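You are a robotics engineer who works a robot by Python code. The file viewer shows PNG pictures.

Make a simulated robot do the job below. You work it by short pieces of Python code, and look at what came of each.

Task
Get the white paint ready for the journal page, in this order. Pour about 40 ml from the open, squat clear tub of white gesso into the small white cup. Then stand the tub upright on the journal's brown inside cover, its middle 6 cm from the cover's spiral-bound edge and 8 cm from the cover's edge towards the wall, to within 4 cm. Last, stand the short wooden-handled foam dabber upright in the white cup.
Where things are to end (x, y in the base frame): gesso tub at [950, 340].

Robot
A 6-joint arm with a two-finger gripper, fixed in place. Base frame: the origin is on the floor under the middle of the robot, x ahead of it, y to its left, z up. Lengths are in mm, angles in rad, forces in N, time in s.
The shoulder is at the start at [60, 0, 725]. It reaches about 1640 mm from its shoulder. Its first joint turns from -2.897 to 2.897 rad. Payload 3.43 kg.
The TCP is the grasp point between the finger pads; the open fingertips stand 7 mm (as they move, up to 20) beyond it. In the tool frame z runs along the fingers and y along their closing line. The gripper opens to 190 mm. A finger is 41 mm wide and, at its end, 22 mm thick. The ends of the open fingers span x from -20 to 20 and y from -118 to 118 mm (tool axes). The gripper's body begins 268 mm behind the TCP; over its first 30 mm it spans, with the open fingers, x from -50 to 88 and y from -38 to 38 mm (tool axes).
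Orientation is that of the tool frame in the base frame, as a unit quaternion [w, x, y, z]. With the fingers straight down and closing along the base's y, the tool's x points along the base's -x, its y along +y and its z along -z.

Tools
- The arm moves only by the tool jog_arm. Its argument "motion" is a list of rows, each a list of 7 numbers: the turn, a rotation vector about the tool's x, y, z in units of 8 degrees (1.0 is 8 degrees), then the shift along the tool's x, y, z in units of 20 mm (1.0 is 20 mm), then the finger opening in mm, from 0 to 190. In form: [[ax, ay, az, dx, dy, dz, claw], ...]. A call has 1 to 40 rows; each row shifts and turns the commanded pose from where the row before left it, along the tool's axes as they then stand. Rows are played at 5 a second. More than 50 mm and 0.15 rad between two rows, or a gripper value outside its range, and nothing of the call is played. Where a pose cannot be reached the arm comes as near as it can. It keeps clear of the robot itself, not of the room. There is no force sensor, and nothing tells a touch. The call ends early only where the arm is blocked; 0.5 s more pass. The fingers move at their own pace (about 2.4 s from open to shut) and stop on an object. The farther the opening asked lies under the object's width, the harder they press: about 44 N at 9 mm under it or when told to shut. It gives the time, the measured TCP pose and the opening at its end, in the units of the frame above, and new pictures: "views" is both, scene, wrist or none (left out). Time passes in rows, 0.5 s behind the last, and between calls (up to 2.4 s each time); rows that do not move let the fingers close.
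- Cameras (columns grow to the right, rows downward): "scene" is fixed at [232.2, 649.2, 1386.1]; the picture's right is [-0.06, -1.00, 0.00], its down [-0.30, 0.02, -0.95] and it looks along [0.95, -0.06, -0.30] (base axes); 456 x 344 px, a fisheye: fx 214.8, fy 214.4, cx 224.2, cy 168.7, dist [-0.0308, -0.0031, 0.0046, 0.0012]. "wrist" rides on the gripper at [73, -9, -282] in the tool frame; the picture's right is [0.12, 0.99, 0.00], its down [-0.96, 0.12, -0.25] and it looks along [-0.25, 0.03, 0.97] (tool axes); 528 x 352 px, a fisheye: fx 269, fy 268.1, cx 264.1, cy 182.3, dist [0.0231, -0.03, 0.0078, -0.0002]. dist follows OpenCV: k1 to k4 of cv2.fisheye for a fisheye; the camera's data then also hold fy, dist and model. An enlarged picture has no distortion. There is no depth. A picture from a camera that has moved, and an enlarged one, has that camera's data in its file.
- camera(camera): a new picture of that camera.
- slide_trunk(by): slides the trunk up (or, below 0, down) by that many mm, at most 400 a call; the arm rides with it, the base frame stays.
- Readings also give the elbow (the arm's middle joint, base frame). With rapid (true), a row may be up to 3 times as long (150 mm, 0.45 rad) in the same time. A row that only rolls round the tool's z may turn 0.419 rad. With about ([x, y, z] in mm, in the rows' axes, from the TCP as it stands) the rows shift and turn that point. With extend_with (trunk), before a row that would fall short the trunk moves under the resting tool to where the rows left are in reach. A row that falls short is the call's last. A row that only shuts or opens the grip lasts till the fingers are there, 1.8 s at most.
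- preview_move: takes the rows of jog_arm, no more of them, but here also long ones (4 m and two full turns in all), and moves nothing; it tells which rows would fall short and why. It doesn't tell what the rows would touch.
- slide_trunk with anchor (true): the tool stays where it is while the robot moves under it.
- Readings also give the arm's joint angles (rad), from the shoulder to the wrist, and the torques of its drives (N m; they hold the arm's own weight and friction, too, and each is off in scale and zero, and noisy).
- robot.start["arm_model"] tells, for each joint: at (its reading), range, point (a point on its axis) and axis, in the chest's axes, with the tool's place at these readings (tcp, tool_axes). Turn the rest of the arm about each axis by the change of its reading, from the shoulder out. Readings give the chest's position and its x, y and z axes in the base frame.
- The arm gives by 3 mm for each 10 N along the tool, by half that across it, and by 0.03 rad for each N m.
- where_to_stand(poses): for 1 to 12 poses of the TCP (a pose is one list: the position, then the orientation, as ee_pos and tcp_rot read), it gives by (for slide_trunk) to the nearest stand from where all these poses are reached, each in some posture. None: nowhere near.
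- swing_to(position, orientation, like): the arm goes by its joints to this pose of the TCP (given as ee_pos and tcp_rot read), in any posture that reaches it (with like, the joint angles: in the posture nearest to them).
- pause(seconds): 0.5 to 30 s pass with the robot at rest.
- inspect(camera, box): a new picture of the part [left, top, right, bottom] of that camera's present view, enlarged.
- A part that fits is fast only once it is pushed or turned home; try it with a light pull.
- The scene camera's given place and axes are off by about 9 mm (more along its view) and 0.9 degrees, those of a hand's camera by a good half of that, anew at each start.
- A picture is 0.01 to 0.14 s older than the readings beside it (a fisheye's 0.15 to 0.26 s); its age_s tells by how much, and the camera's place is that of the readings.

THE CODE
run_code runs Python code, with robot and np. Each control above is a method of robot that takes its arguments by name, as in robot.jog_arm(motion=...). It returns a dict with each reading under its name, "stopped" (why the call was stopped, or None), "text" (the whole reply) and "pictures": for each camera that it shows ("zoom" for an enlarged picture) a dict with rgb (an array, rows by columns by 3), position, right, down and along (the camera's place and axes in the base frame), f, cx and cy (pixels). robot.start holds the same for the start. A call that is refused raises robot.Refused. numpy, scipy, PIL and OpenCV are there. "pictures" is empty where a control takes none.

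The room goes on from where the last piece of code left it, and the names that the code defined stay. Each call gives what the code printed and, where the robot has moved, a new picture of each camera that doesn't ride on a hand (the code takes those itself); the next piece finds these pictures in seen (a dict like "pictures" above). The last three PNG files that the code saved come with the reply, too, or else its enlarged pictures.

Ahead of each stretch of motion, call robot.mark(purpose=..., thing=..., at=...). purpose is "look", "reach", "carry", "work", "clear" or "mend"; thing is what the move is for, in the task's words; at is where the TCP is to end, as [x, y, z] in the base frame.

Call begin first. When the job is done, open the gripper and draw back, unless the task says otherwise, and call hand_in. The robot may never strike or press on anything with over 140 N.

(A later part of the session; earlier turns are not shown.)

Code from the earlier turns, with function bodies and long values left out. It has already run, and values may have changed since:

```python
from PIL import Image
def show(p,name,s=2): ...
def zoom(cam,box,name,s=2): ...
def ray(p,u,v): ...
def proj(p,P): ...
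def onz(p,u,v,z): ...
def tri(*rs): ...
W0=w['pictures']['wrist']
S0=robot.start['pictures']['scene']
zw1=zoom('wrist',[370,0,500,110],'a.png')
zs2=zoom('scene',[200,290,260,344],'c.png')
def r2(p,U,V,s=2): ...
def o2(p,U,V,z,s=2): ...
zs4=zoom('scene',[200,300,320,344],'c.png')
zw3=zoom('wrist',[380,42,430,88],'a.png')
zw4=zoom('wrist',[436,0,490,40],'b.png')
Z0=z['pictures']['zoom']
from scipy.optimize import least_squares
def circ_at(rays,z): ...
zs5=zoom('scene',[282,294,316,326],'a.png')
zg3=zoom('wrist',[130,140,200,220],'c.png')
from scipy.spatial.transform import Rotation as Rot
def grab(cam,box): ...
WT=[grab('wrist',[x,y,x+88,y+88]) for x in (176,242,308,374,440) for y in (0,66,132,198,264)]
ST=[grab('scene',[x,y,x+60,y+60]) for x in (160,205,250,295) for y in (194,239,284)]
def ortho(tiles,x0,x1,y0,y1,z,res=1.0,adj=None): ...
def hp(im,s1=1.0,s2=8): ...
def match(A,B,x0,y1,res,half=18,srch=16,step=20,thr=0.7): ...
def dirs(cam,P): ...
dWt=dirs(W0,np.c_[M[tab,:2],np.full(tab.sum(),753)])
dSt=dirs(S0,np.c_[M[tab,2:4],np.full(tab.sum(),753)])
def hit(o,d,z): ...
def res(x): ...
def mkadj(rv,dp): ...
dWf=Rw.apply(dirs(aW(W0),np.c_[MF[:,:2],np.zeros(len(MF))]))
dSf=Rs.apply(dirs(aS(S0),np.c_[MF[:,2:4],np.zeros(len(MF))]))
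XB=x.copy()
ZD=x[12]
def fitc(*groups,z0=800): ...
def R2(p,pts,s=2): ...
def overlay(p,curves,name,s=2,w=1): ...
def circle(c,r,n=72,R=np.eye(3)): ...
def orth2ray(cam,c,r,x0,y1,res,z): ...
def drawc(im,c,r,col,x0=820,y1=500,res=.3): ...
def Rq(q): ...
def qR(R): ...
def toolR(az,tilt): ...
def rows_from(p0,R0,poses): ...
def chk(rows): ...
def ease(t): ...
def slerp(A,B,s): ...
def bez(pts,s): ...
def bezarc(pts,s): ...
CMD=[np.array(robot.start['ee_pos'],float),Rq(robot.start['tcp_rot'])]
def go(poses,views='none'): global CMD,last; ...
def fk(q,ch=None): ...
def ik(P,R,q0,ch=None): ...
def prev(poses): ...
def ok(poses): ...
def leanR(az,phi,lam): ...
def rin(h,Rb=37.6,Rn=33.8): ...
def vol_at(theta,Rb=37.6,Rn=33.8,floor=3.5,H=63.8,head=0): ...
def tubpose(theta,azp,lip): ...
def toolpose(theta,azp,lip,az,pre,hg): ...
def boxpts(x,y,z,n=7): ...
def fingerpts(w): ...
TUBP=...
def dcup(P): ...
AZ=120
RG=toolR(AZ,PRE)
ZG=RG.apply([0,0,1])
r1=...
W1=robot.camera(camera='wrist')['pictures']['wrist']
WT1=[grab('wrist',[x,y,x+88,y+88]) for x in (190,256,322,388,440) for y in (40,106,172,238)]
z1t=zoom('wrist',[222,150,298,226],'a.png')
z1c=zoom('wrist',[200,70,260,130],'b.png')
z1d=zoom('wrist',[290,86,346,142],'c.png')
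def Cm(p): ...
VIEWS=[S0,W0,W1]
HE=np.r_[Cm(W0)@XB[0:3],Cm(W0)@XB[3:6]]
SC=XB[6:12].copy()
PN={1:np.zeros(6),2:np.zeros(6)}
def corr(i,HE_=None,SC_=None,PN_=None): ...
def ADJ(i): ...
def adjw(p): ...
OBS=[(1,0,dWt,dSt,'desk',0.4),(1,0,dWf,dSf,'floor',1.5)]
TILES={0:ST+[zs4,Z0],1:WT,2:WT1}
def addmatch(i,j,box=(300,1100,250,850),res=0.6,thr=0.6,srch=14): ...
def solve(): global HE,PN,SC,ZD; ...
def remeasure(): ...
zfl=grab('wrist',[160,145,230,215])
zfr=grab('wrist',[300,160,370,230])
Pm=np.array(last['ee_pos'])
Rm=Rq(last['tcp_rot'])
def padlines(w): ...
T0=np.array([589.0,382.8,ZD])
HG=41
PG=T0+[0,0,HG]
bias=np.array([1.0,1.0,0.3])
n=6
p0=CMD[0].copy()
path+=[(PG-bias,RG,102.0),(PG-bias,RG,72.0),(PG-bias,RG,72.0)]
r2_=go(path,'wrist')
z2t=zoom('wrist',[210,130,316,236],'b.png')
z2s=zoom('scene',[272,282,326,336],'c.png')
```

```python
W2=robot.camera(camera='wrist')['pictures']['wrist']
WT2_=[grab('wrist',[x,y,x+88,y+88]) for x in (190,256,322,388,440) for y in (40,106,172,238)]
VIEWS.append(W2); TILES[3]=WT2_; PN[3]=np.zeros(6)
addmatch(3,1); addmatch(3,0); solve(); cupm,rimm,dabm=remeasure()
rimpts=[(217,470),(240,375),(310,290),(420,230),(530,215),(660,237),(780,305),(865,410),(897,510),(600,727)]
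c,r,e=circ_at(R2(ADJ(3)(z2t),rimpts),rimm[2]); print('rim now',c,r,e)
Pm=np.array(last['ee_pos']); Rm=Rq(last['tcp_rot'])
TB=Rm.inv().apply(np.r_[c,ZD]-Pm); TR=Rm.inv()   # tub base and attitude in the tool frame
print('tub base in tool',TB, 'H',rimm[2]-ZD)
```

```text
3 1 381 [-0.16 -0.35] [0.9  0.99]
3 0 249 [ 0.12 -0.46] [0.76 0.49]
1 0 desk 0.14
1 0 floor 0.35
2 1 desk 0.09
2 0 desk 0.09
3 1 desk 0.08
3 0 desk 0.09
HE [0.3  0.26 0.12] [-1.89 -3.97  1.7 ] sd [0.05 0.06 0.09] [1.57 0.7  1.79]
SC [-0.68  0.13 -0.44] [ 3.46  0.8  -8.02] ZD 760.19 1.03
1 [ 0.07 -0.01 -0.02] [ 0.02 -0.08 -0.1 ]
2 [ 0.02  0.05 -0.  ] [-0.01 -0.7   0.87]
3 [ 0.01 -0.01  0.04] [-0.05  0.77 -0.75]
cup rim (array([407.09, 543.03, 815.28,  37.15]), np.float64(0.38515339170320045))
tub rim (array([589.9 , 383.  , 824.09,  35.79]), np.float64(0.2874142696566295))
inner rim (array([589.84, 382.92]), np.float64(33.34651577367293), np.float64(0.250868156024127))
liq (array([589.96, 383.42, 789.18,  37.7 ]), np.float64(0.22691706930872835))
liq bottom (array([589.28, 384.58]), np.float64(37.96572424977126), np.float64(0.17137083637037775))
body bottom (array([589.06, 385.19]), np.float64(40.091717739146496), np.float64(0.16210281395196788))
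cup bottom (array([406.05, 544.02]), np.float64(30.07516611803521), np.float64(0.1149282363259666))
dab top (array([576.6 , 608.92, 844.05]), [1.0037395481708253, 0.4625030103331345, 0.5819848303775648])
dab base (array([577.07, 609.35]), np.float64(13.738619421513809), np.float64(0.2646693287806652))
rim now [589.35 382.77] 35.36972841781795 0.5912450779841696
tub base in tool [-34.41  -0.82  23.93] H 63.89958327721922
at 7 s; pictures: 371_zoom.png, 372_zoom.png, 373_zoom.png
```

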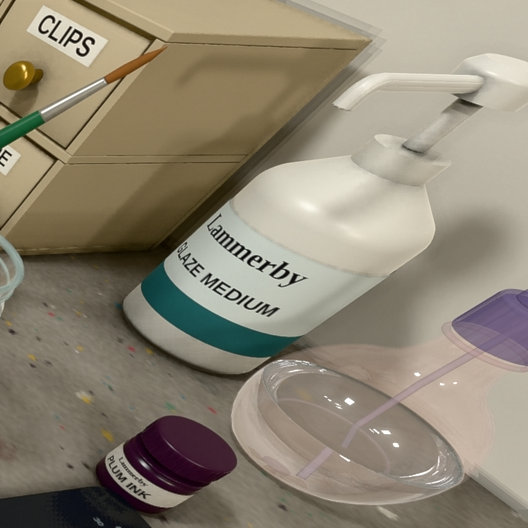

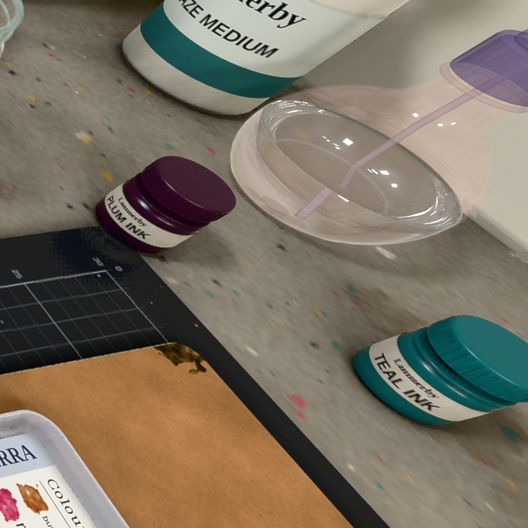

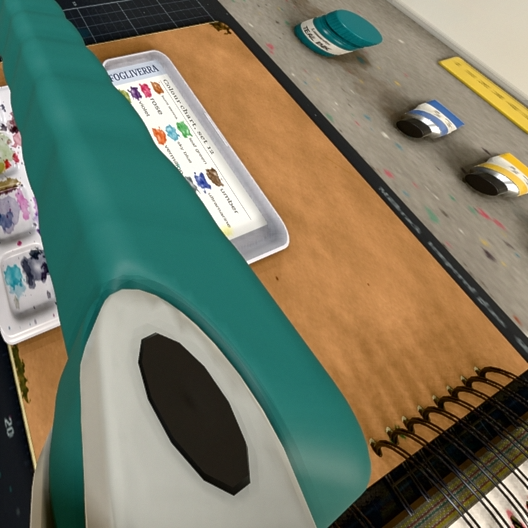

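```python
CUP=np.array([406.7,543.2,ZD]); ZR=815.3
def dcup(P):
    r=np.linalg.norm(P[:,:2]-CUP[:2],axis=1); return np.hypot(np.maximum(r-37.3,0),np.maximum(P[:,2]-ZR,0)).min()
bias=np.array([1.8,1.4,0.4]); GR=72.0
def tool_of(base,Rt):
    R=Rt*TR.inv(); return base-R.apply(TB)-bias,R,GR
azp=AZ-27; pp=np.array([np.cos(np.radians(azp)),np.sin(np.radians(azp)),0])
def lip_at(th): return np.r_[CUP[:2]-11*pp[:2],ZR+np.interp(th,[30,38,45,50,56,65],[57,49,41,36,31,26])]
def pourpose(th): return tubpose(th,azp,lip_at(th))
B0=Pm+Rm.apply(TB); B1,Rt1=pourpose(38)
n=16; path=[]; info=[]
for i in range(n):
    s=ease((i+1)/n)
    base=bezarc([B0,B0+[0,0,75],B1+[60,-75,15],B1],s); Rt=slerp(Rot.identity(),Rt1,ease((s-0.12)/0.88))
    path.append(tool_of(base,Rt)); P,R,_=path[-1]
    info.append((round(base[2]-ZD),round(np.degrees(Rt.magnitude())),round(dcup(base+Rt.apply(TUBP))),round(dcup(P+R.apply(fingerpts(79)))),round((base+Rt.apply(TUBP))[:,2].min()-ZD)))
print(info)
later=[tool_of(*pourpose(th)) for th in (44,50,56,62)]
print([(round(dcup((lambda a:a[0]+a[1].apply(TUBP))(pourpose(th))),1),round(dcup(l[0]+l[1].apply(fingerpts(79))),1)) for th,l in zip((44,50,56,62),later)])
t=prev(path+later)['text']; print(t,chk(rows_from(*CMD,path)))
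if 'every row' in t and min(a[2] for a in info)>=5:
    robot.mark(purpose='carry',thing='gesso tub',at=[float(a) for a in path[-1][0]])
    r3=go(path,'wrist'); show(r3['pictures']['wrist'],'a.png')
    z3t=zoom('wrist',[205,105,325,225],'b.png')
    z3s=grab('scene',[120,190,360,344]); Image.fromarray(z3s['rgb']).crop((170,276,350,456)).resize((1080,1080),Image.LANCZOS).save('c.png')
```

```text
[(3, 0, 165, 166, 3), (10, 0, 165, 166, 10), (22, 0, 162, 165, 22), (35, 0, 157, 162, 35), (49, 2, 146, 156, 48), (60, 5, 133, 147, 57), (69, 9, 117, 134, 63), (75, 15, 100, 120, 65), (79, 21, 82, 104, 65), (80, 27, 64, 83, 64), (80, 31, 47, 63, 61), (80, 35, 32, 48, 59), (78, 37, 21, 37, 56), (77, 38, 12, 30, 54), (76, 38, 6, 25, 53), (75, 38, 4, 24, 53)]
[(np.float64(5.1), np.float64(18.8)), (np.float64(5.4), np.float64(13.5)), (np.float64(5.8), np.float64(9.5)), (np.float64(6.8), np.float64(7.5))]
every row is in reach n 16 max step 24.3 mm 0.105 rad
at 7 s; pictures: scene
```

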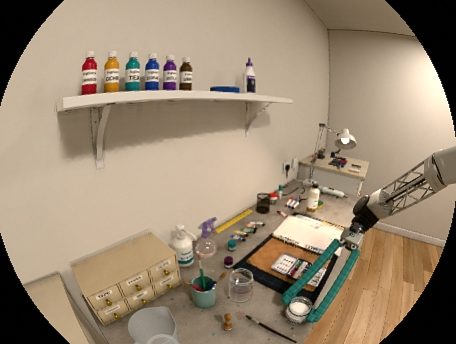

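```python
def lip_at(th): return np.r_[CUP[:2]-12*pp[:2],ZR+np.interp(th,[30,38,45,50,56,65],[62,54,44,39,34,30])]
B1,Rt1=pourpose(38)
n=16; path=[]; info=[]
for i in range(n):
    s=ease((i+1)/n)
    base=bezarc([B0,B0+[0,0,75],B1+[60,-75,15],B1],s); Rt=slerp(Rot.identity(),Rt1,ease((s-0.12)/0.88))
    path.append(tool_of(base,Rt)); P,R,_=path[-1]
    info.append((round(base[2]-ZD),round(np.degrees(Rt.magnitude())),round(dcup(base+Rt.apply(TUBP))),round(dcup(P+R.apply(fingerpts(79))))))
print(info[-4:])
later=[tool_of(*pourpose(th)) for th in (44,50,56,62)]
print([(round(dcup((lambda a:a[0]+a[1].apply(TUBP))(pourpose(th))),1),round(dcup(l[0]+l[1].apply(fingerpts(79))),1)) for th,l in zip((44,50,56,62),later)])
t=prev(path+later)['text']; print(t,chk(rows_from(*CMD,path)))
if 'every row' in t and min(a[2] for a in info)>=6:
    robot.mark(purpose='carry',thing='gesso tub',at=[float(a) for a in path[-1][0]])
    r3=go(path,'wrist'); show(r3['pictures']['wrist'],'a.png')
    z3t=zoom('wrist',[205,105,325,225],'b.png')
    z3s=grab('scene',[120,190,360,344]); Image.fromarray(z3s['rgb']).crop((170,276,350,456)).resize((1080,1080),Image.LANCZOS).save('c.png')
```

```text
[(83, 37, 24, 41), (82, 38, 16, 34), (81, 38, 10, 30), (80, 38, 8, 29)]
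[(np.float64(8.1), np.float64(22.0)), (np.float64(8.4), np.float64(16.3)), (np.float64(8.8), np.float64(12.3)), (np.float64(10.6), np.float64(11.0))]
every row is in reach n 16 max step 24.4 mm 0.105 rad
n 16 max step 24.4 mm 0.105 rad
t: 10.4
ee_pos: [408.5, 491.6, 872.9]
tcp_rot: [-0.22, 0.544, 0.81, -0.022]
grip_width: 71.9
joint angles: [-0.677, 0.164, 0.0, 1.831, 0.419, 1.351, 1.724]
joint torques: [-6.21, -38.11, 2.4, -17.59, 0.05, 0.68, -0.08]
elbow: [186.4, 103.1, 1416.4]
joints allow a turn about the tool's z of: [1.222, -4.712]
trunk travel left (down, up): [-100.0, 140.0]
chest position: [0.3, -0.3, 724.6]
chest axes: [[1.0, 0.0, 0.0], [0.0, 1.0, -0.0003], [0.0, 0.0003, 1.0]]
err [ 0.27  2.51 -0.11] [-0.1, -0.15, 0.09]
b.png (528, 528, 3) 1134.0 260.0 341.9
at 10 s; pictures: scene, a.png, b.png, c.png
```

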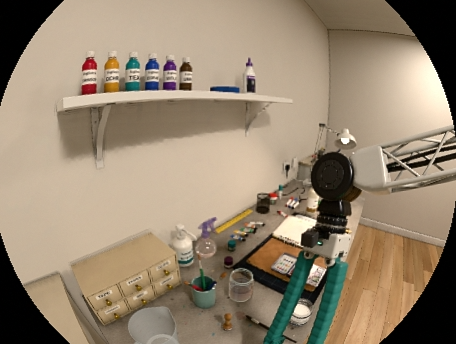

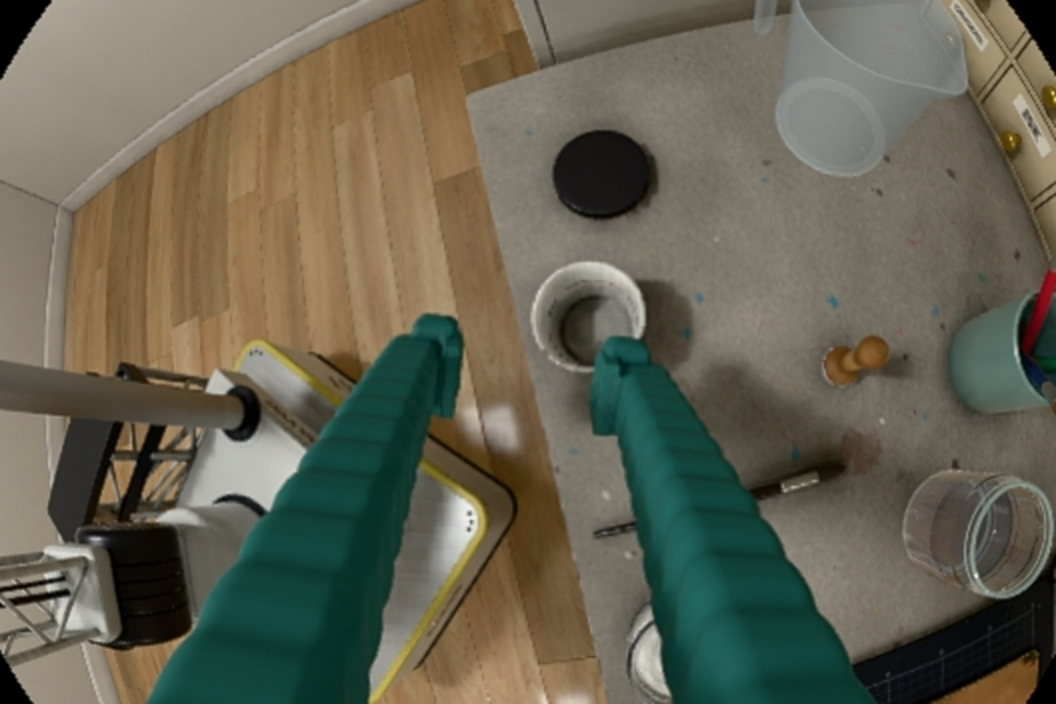

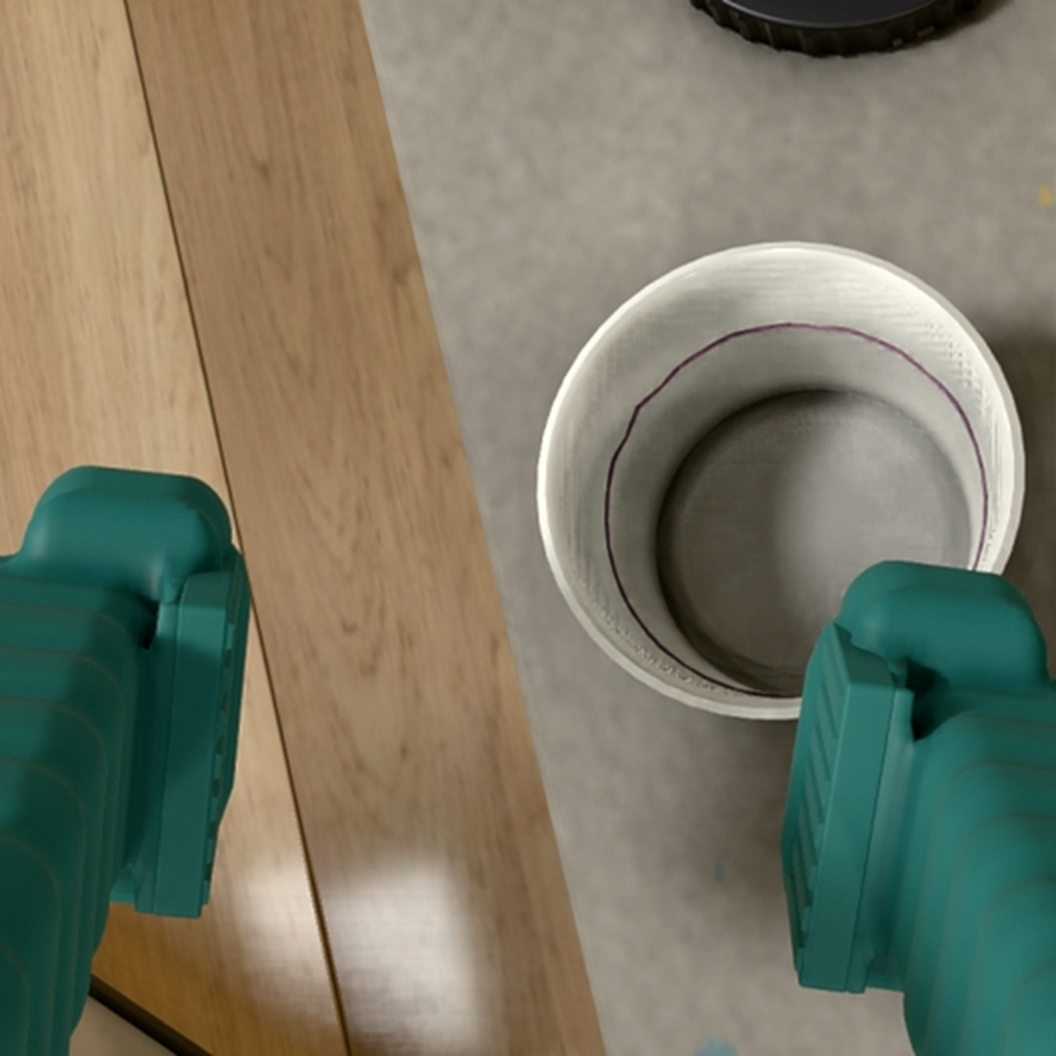

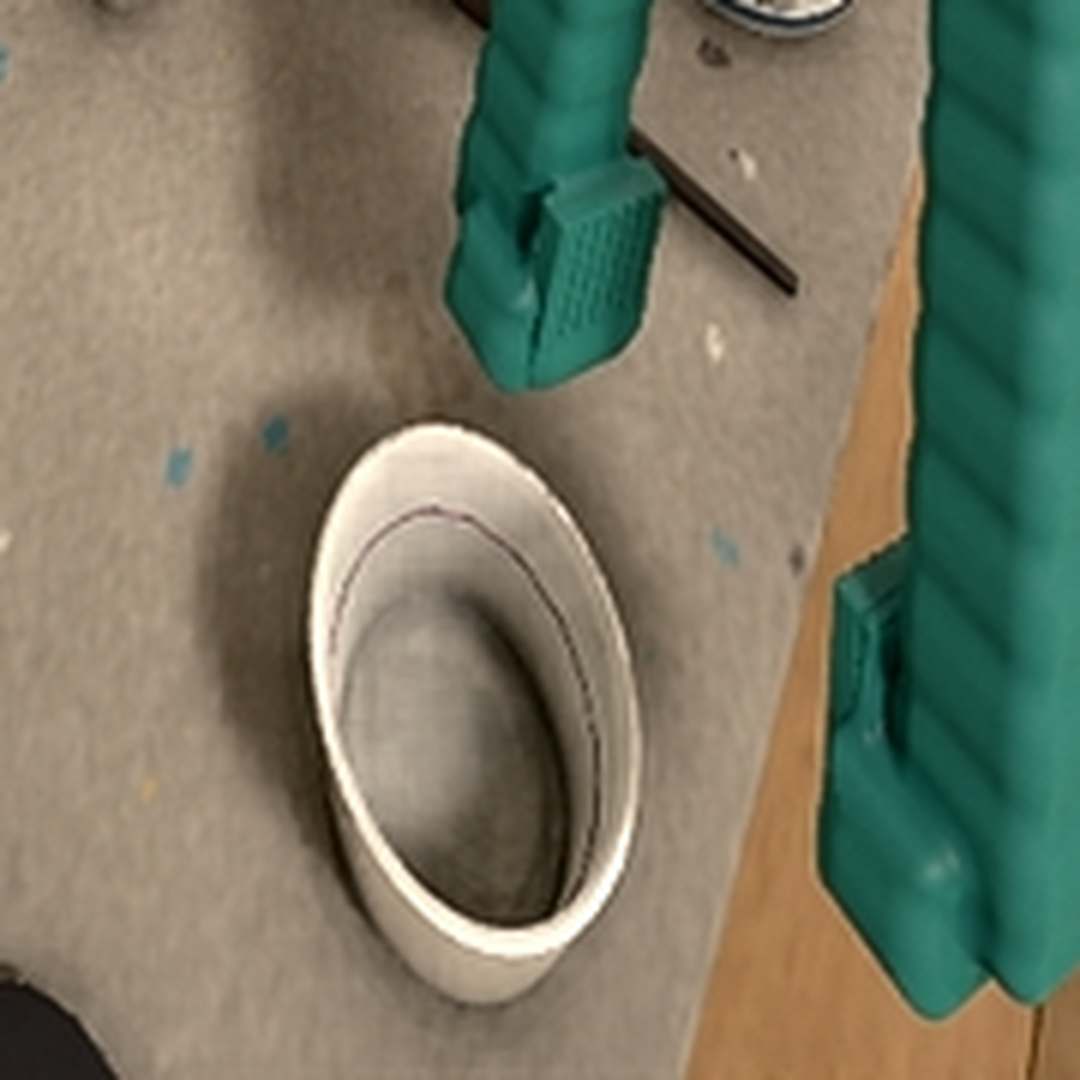

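```python
W3=robot.camera(camera='wrist')['pictures']['wrist']
WT3=[grab('wrist',[x,y,x+88,y+88]) for x in (240,306,372,440) for y in (0,66,132,198,264)]
z3cup=grab('wrist',[258,122,330,194])
z3dab=grab('wrist',[398,155,456,213])
za=zoom('scene',[282,294,316,326],'a.png')
zb=zoom('wrist',[290,280,362,352],'b.png')
zc=zoom('scene',[260,270,334,344],'c.png')
```

```text
a.png (456, 456, 3) 1388.0 -406.9 -962.3
b.png (528, 528, 3) 1358.0 -105.4 -518.4
c.png (456, 456, 3) 587.5 -64.5 -306.4
at 10 s; pictures: a.png, b.png, c.png
```

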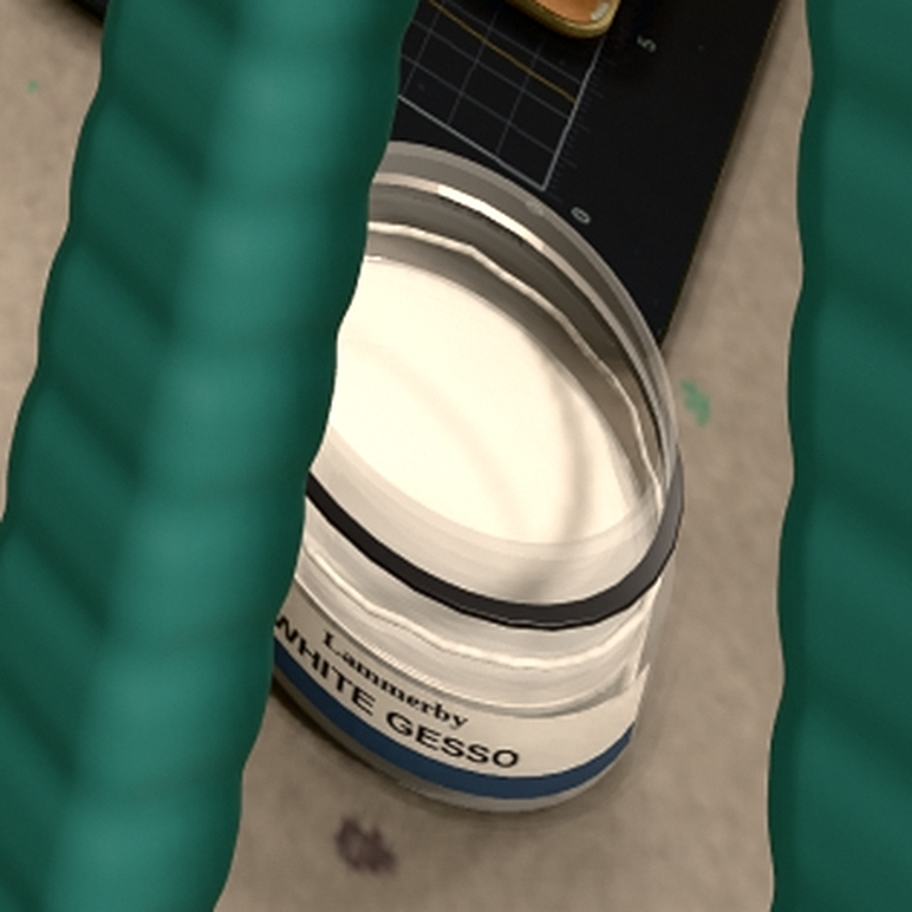

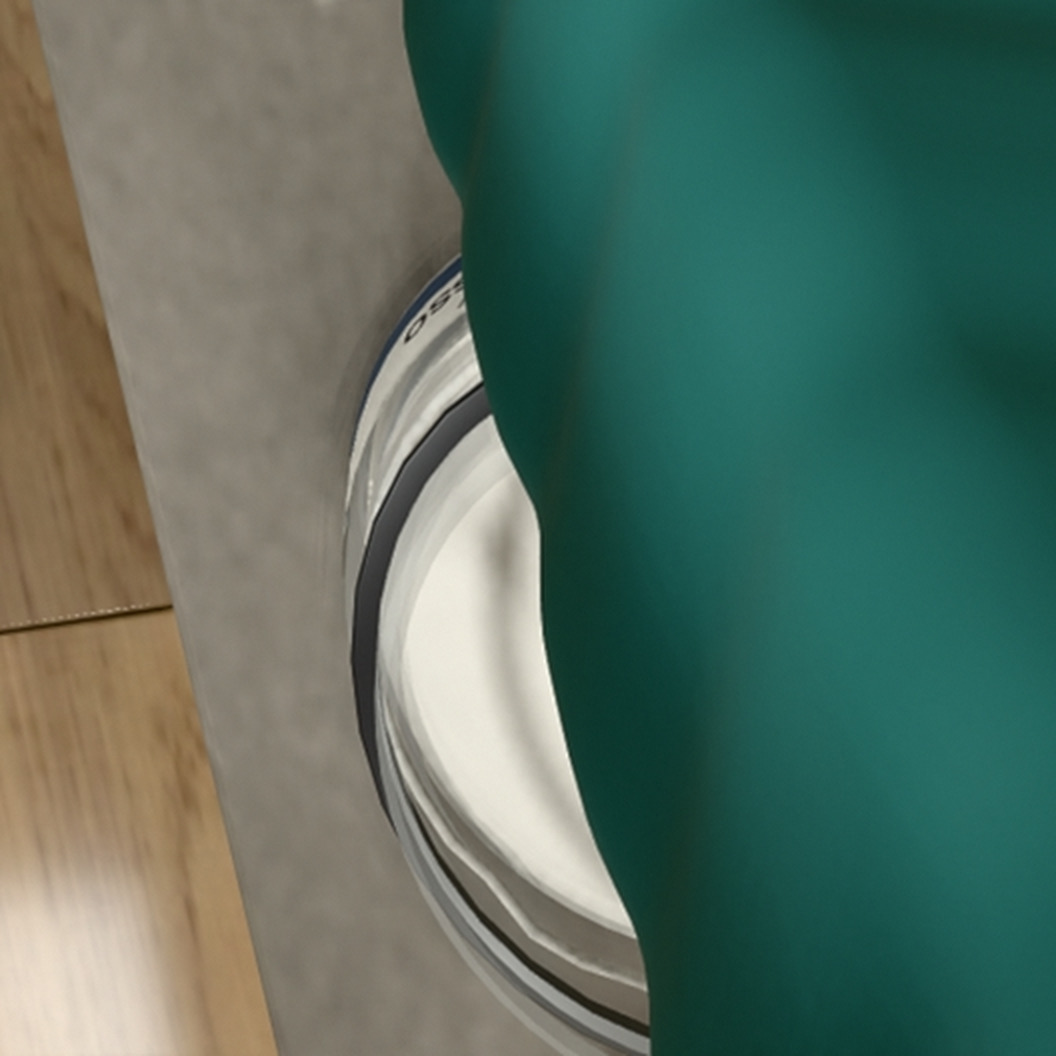

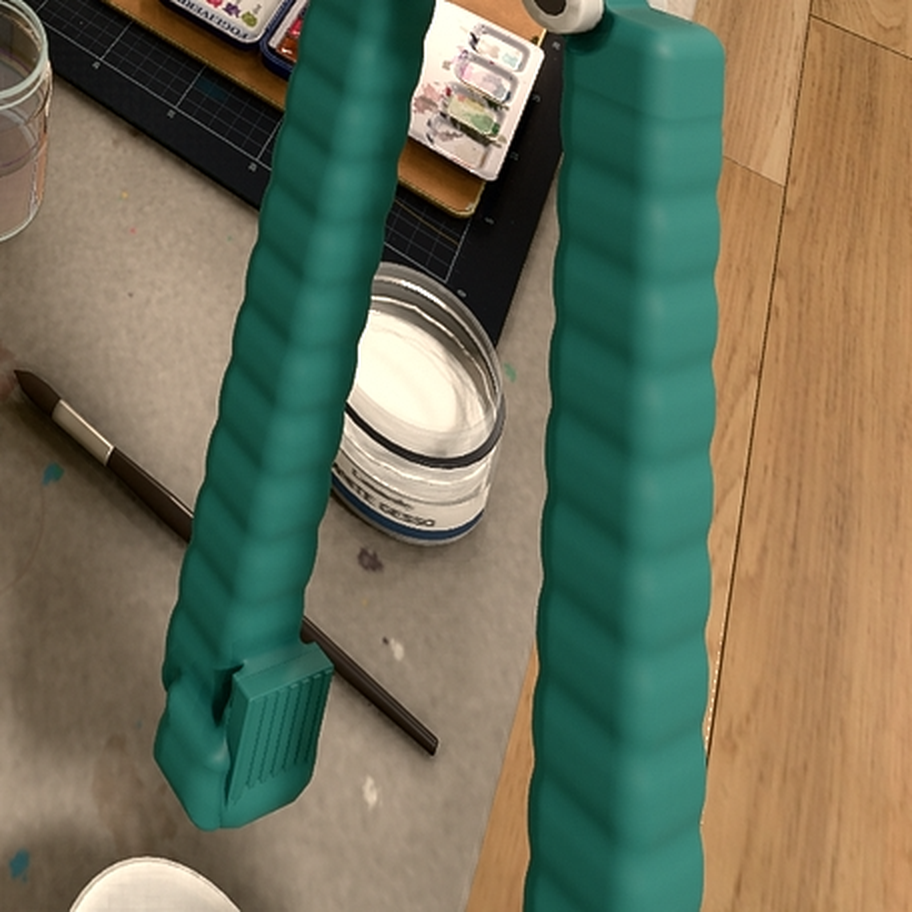

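```python
VIEWS.append(W3); TILES[4]=WT3; PN[4]=np.zeros(6)
addmatch(4,1,box=(250,800,350,850)); addmatch(4,0,box=(250,800,350,850)); addmatch(4,3,box=(250,800,350,850)); solve(); cupm,rimm,dabm=remeasure()
g=R2(ADJ(0)(za),[(395,141),(460,152),(540,195),(610,265),(655,345),(675,420),(670,500)])
print('rim now',circ_at(g,rimm[2]))
T0=np.r_[rimm[:2],ZD]
cur=[(circle(T0+[0,0,h],r,144),c) for h,r,c in [(1,40.1,'red'),(30,40.1,'lime'),(35,40.1,'cyan'),(40,40.1,'blue'),(45,40.1,'orange'),(63.9,35.8,'magenta')]]
overlay(ADJ(2)(z1t),cur,'a.png')
Pm=np.array(r2_['ee_pos']); Rm=Rq(r2_['tcp_rot'])
def padbox(w,P,R):
    out=[]
    for s in (-1,1):
        for zz,col in ((-20,'red'),(0,'yellow'),(13,'white')):
            out.append((P+R.apply(np.c_[np.linspace(-19,19,21),np.full(21,s*(w/2+zz*.12)),np.full(21,zz)]),col))
    return out
overlay(ADJ(3)(z2t),cur[:1]+cur[2:3]+cur[-1:]+padbox(78.7,Pm,Rm),'b.png')
overlay(ADJ(0)(z2s),cur[:1]+cur[2:3]+cur[-1:]+padbox(78.7,Pm,Rm),'c.png')
```

```text
4 1 268 [-0.38 -0.39] [0.51 0.62]
4 0 250 [-0.2  -0.52] [0.48 0.53]
4 3 254 [-0.28 -0.4 ] [0.4  0.55]
1 0 desk 0.14
1 0 floor 0.36
2 1 desk 0.09
2 0 desk 0.09
3 1 desk 0.08
3 0 desk 0.09
4 1 desk 0.08
4 0 desk 0.09
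4 3 desk 0.07
HE [0.36 0.24 0.08] [-0.25 -3.26  3.48] sd [0.04 0.05 0.08] [1.02 0.61 1.18]
SC [-0.68  0.13 -0.38] [ 4.44  1.7  -9.79] ZD 759.07 0.76
1 [ 0.11 -0.07  0.  ] [ 0.08  0.12 -0.27]
2 [-0.03  0.03  0.01] [-0.14 -0.48  1.02]
3 [-0.04 -0.04  0.04] [-0.25  0.94 -0.52]
4 [ 0.14  0.1  -0.05] [ 0.26 -0.6   0.09]
cup rim (array([408.02, 544.17, 814.11,  37.12]), np.float64(0.3883484196619645))
tub rim (array([590.81, 384.48, 822.88,  35.76]), np.float64(0.288935511854284))
inner rim (array([590.76, 384.39]), np.float64(33.317388360423244), np.float64(0.2501778274031144))
liq (array([590.87, 384.89, 788.01,  37.68]), np.float64(0.22838471372836364))
liq bottom (array([590.2 , 386.03]), np.float64(37.92540059429112), np.float64(0.1711243351296285))
body bottom (array([589.99, 386.63]), np.float64(40.04947539103249), np.float64(0.16191774528989508))
cup bottom (array([406.98, 545.15]), np.float64(30.044393054968683), np.float64(0.11494523629806777))
dab top (array([577.29, 610.17, 842.84]), [0.9929588811829105, 0.4495283204368554, 0.5836702970456266])
dab base (array([577.77, 610.59]), np.float64(13.725320909296153), np.float64(0.26463883664750043))
rim now (array([581.66, 383.6 ]), np.float64(36.2385120290596), np.float64(0.5375092627723732))
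at 10 s; pictures: a.png, b.png, c.png
```

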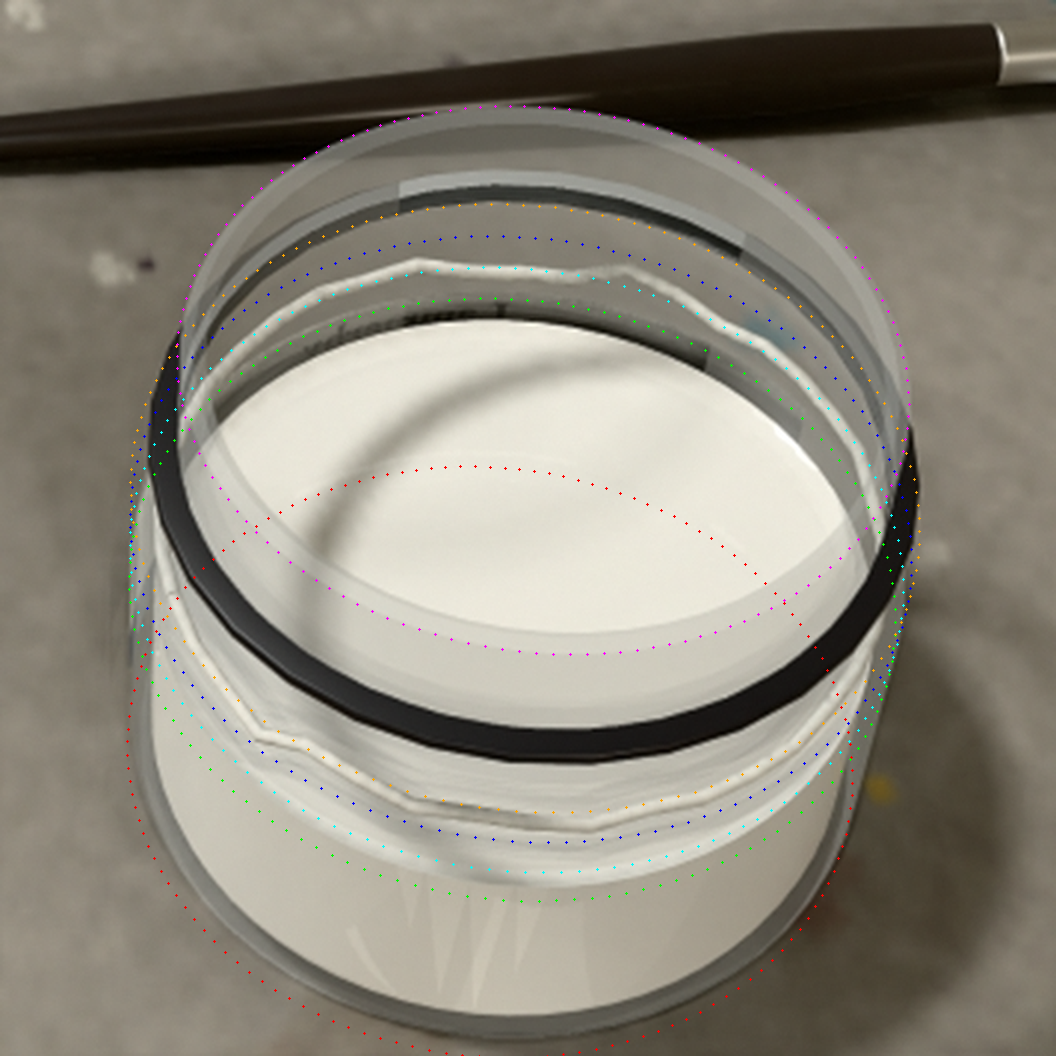

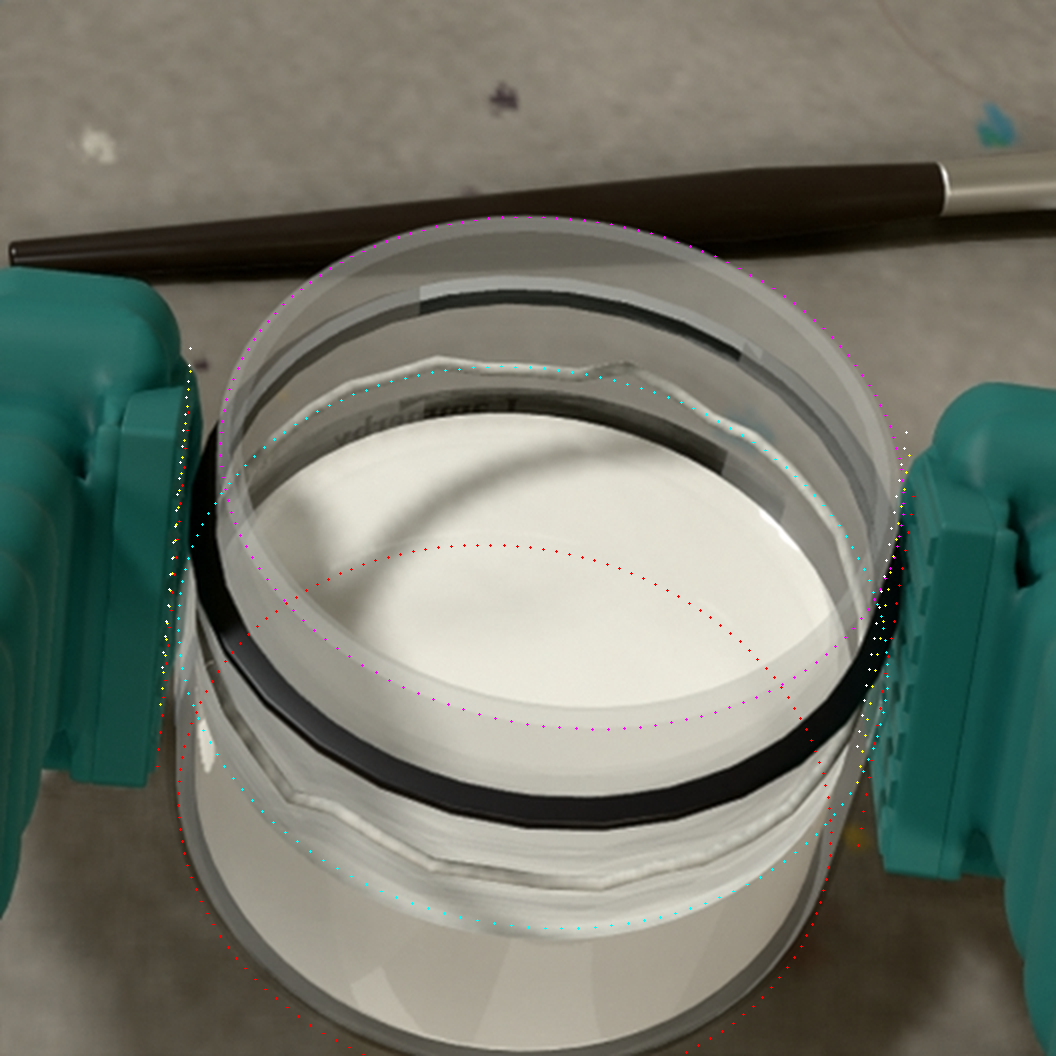

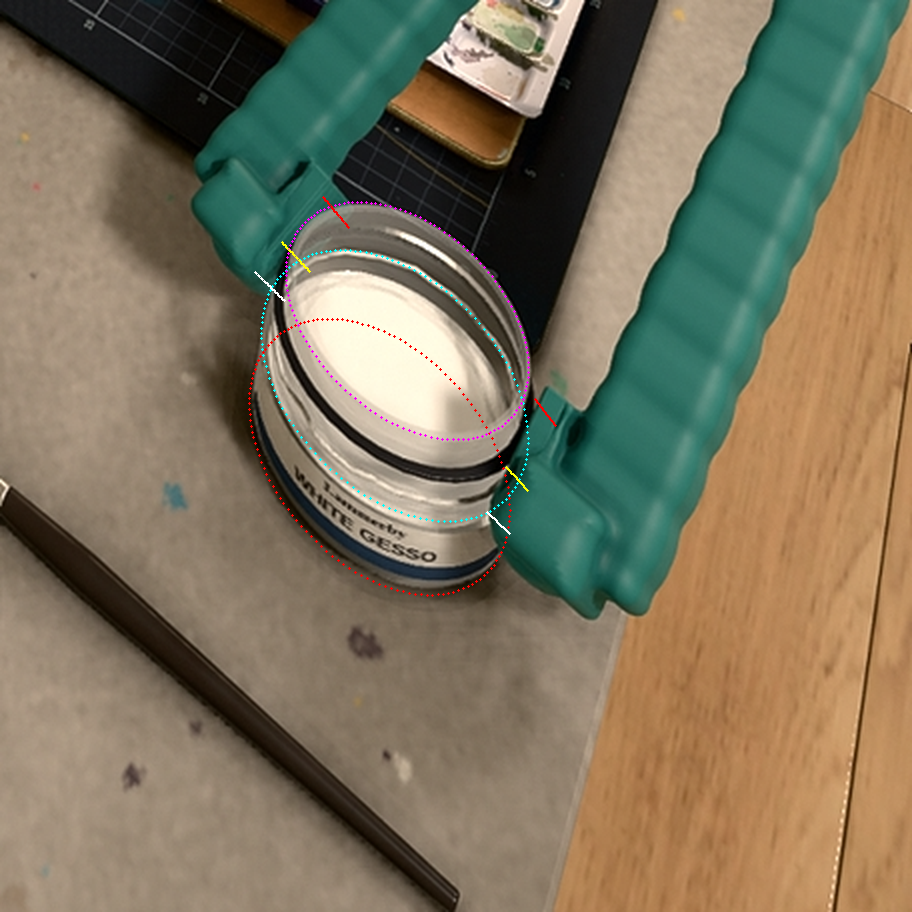

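```python
def toolray(p,U,V,rd):
    o,d=r2(adjw(p),U,V); R=Rq(rd['tcp_rot']).inv(); return R.apply(o-np.array(rd['ee_pos'])),R.apply(d)
def atz(r,z): o,d=r; return o+d*(z-o[2])/d[2]
for w_,rd,L,Rr in [(190,robot.start,(zg3,683,850),None),(120.3,r1,(zfl,697,920),(zfr,256,875)),(78.7,r2_,(z2t,148,785),(z2t,886,870)),(71.9,r3,(z3t,200,916),(z3t,800,985))]:
    a=atz(toolray(*L,rd),-20); b=atz(toolray(*Rr,rd),-20) if Rr else a*[1,-1,1]
    print(w_,a,b,round(b[1]-a[1],2))
zp1=zoom('wrist',[200,150,260,214],'a.png'); zp2=zoom('wrist',[280,160,340,224],'b.png')
zp3=zoom('scene',[262,318,292,344],'c.png')
```

```text
190 [-24.31 -92.21 -20.  ] [-24.31  92.21 -20.  ] 184.42
120.3 [-23.07 -57.65 -20.  ] [-23.35  60.15 -20.  ] 117.8
78.7 [-21.3  -38.06 -20.  ] [-21.67  40.27 -20.  ] 78.33
71.9 [-21.88 -34.8  -20.  ] [-22.22  38.02 -20.  ] 72.83
a.png (528, 528, 3) 1969.7 519.2 266.2
b.png (528, 528, 3) 1969.7 -82.0 189.6
c.png (456, 456, 3) 1508.2 -278.5 -1309.8
at 10 s; pictures: a.png, b.png, c.png
```

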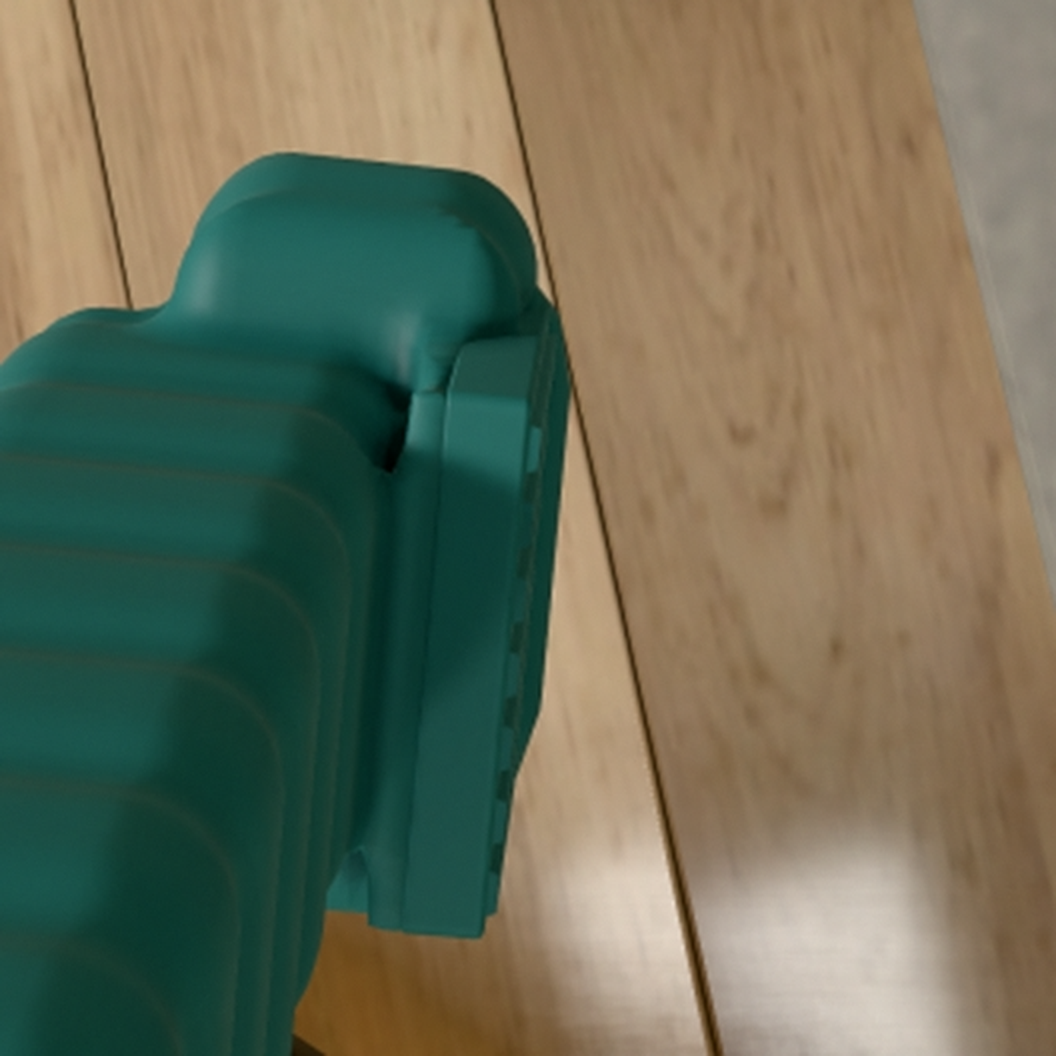

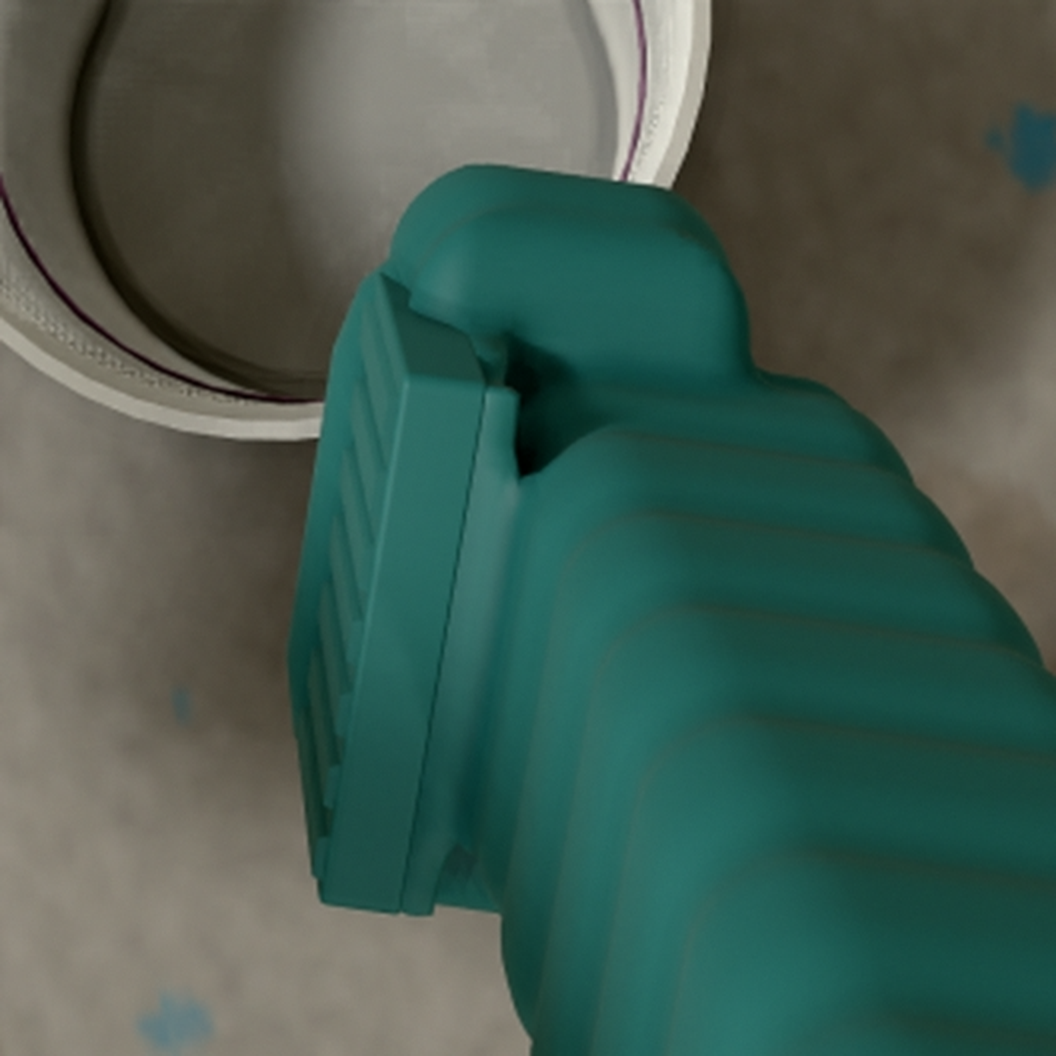

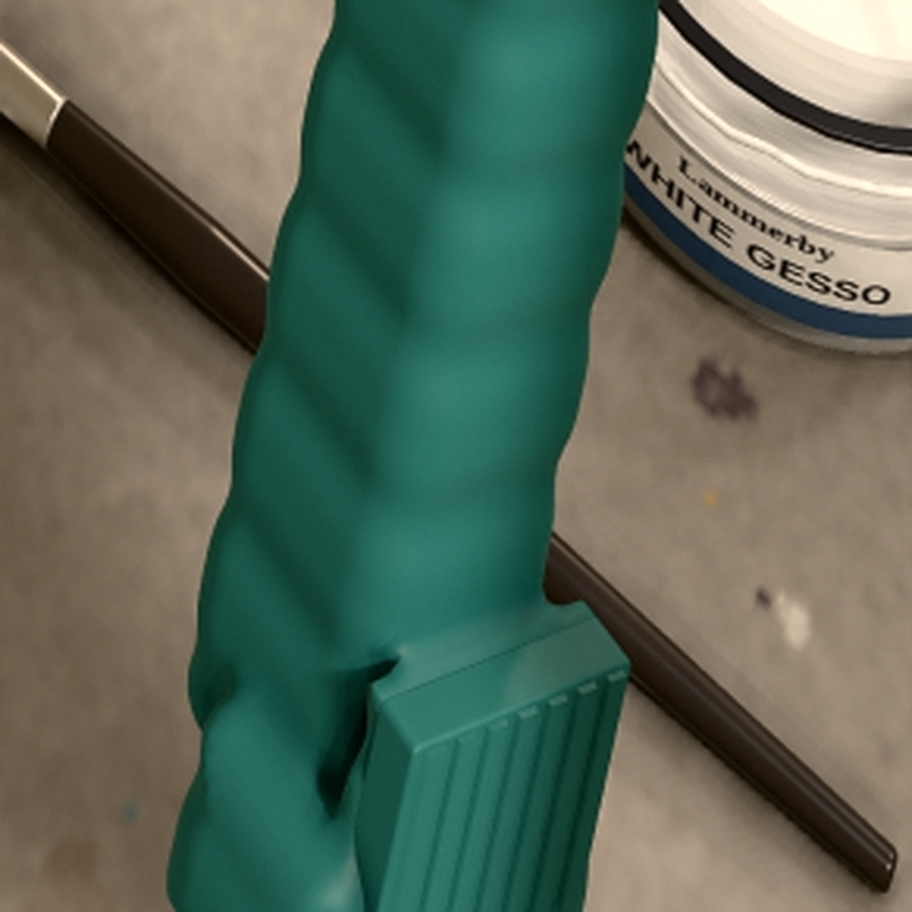

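```python
zp4=grab('scene',[258,326,288,344])
zp5=zoom('scene',[250,300,310,344],'a.png')
Pm3=np.array(r3['ee_pos']); Rm3=Rq(r3['tcp_rot'])
def tt(*rs):
    P,e=tri(*rs); return Rm3.inv().apply(P-Pm3),np.round(e,2)
a4=ADJ(4); a0=ADJ(0)
print('rear top',tt(r2(a4(zp2),408,378),r2(a0(zp3),415,752)))
print('rear bot',tt(r2(a4(zp2),322,905),r2(a0(zp3),630,668)))
print('front top',tt(r2(a4(zp2),383,272),r2(a0(zc),232,808)))
print('front bot',tt(r2(a4(zp2),288,660),r2(a0(zc),305,790)))
show(zp4,'b.png')
```

```text
a.png (456, 456, 3) 919.0 -109.6 -660.1
rear top (array([ 16.98,  36.7 , -25.86]), array([0.34, 0.34]))
rear bot (array([-20.59,  36.78, -24.83]), array([0.24, 0.24]))
front top (array([17.29, 38.47,  4.68]), array([1.23, 1.23]))
front bot (array([-13.86,  36.82,   8.05]), array([0.77, 0.77]))
at 10 s; pictures: a.png, b.png
```

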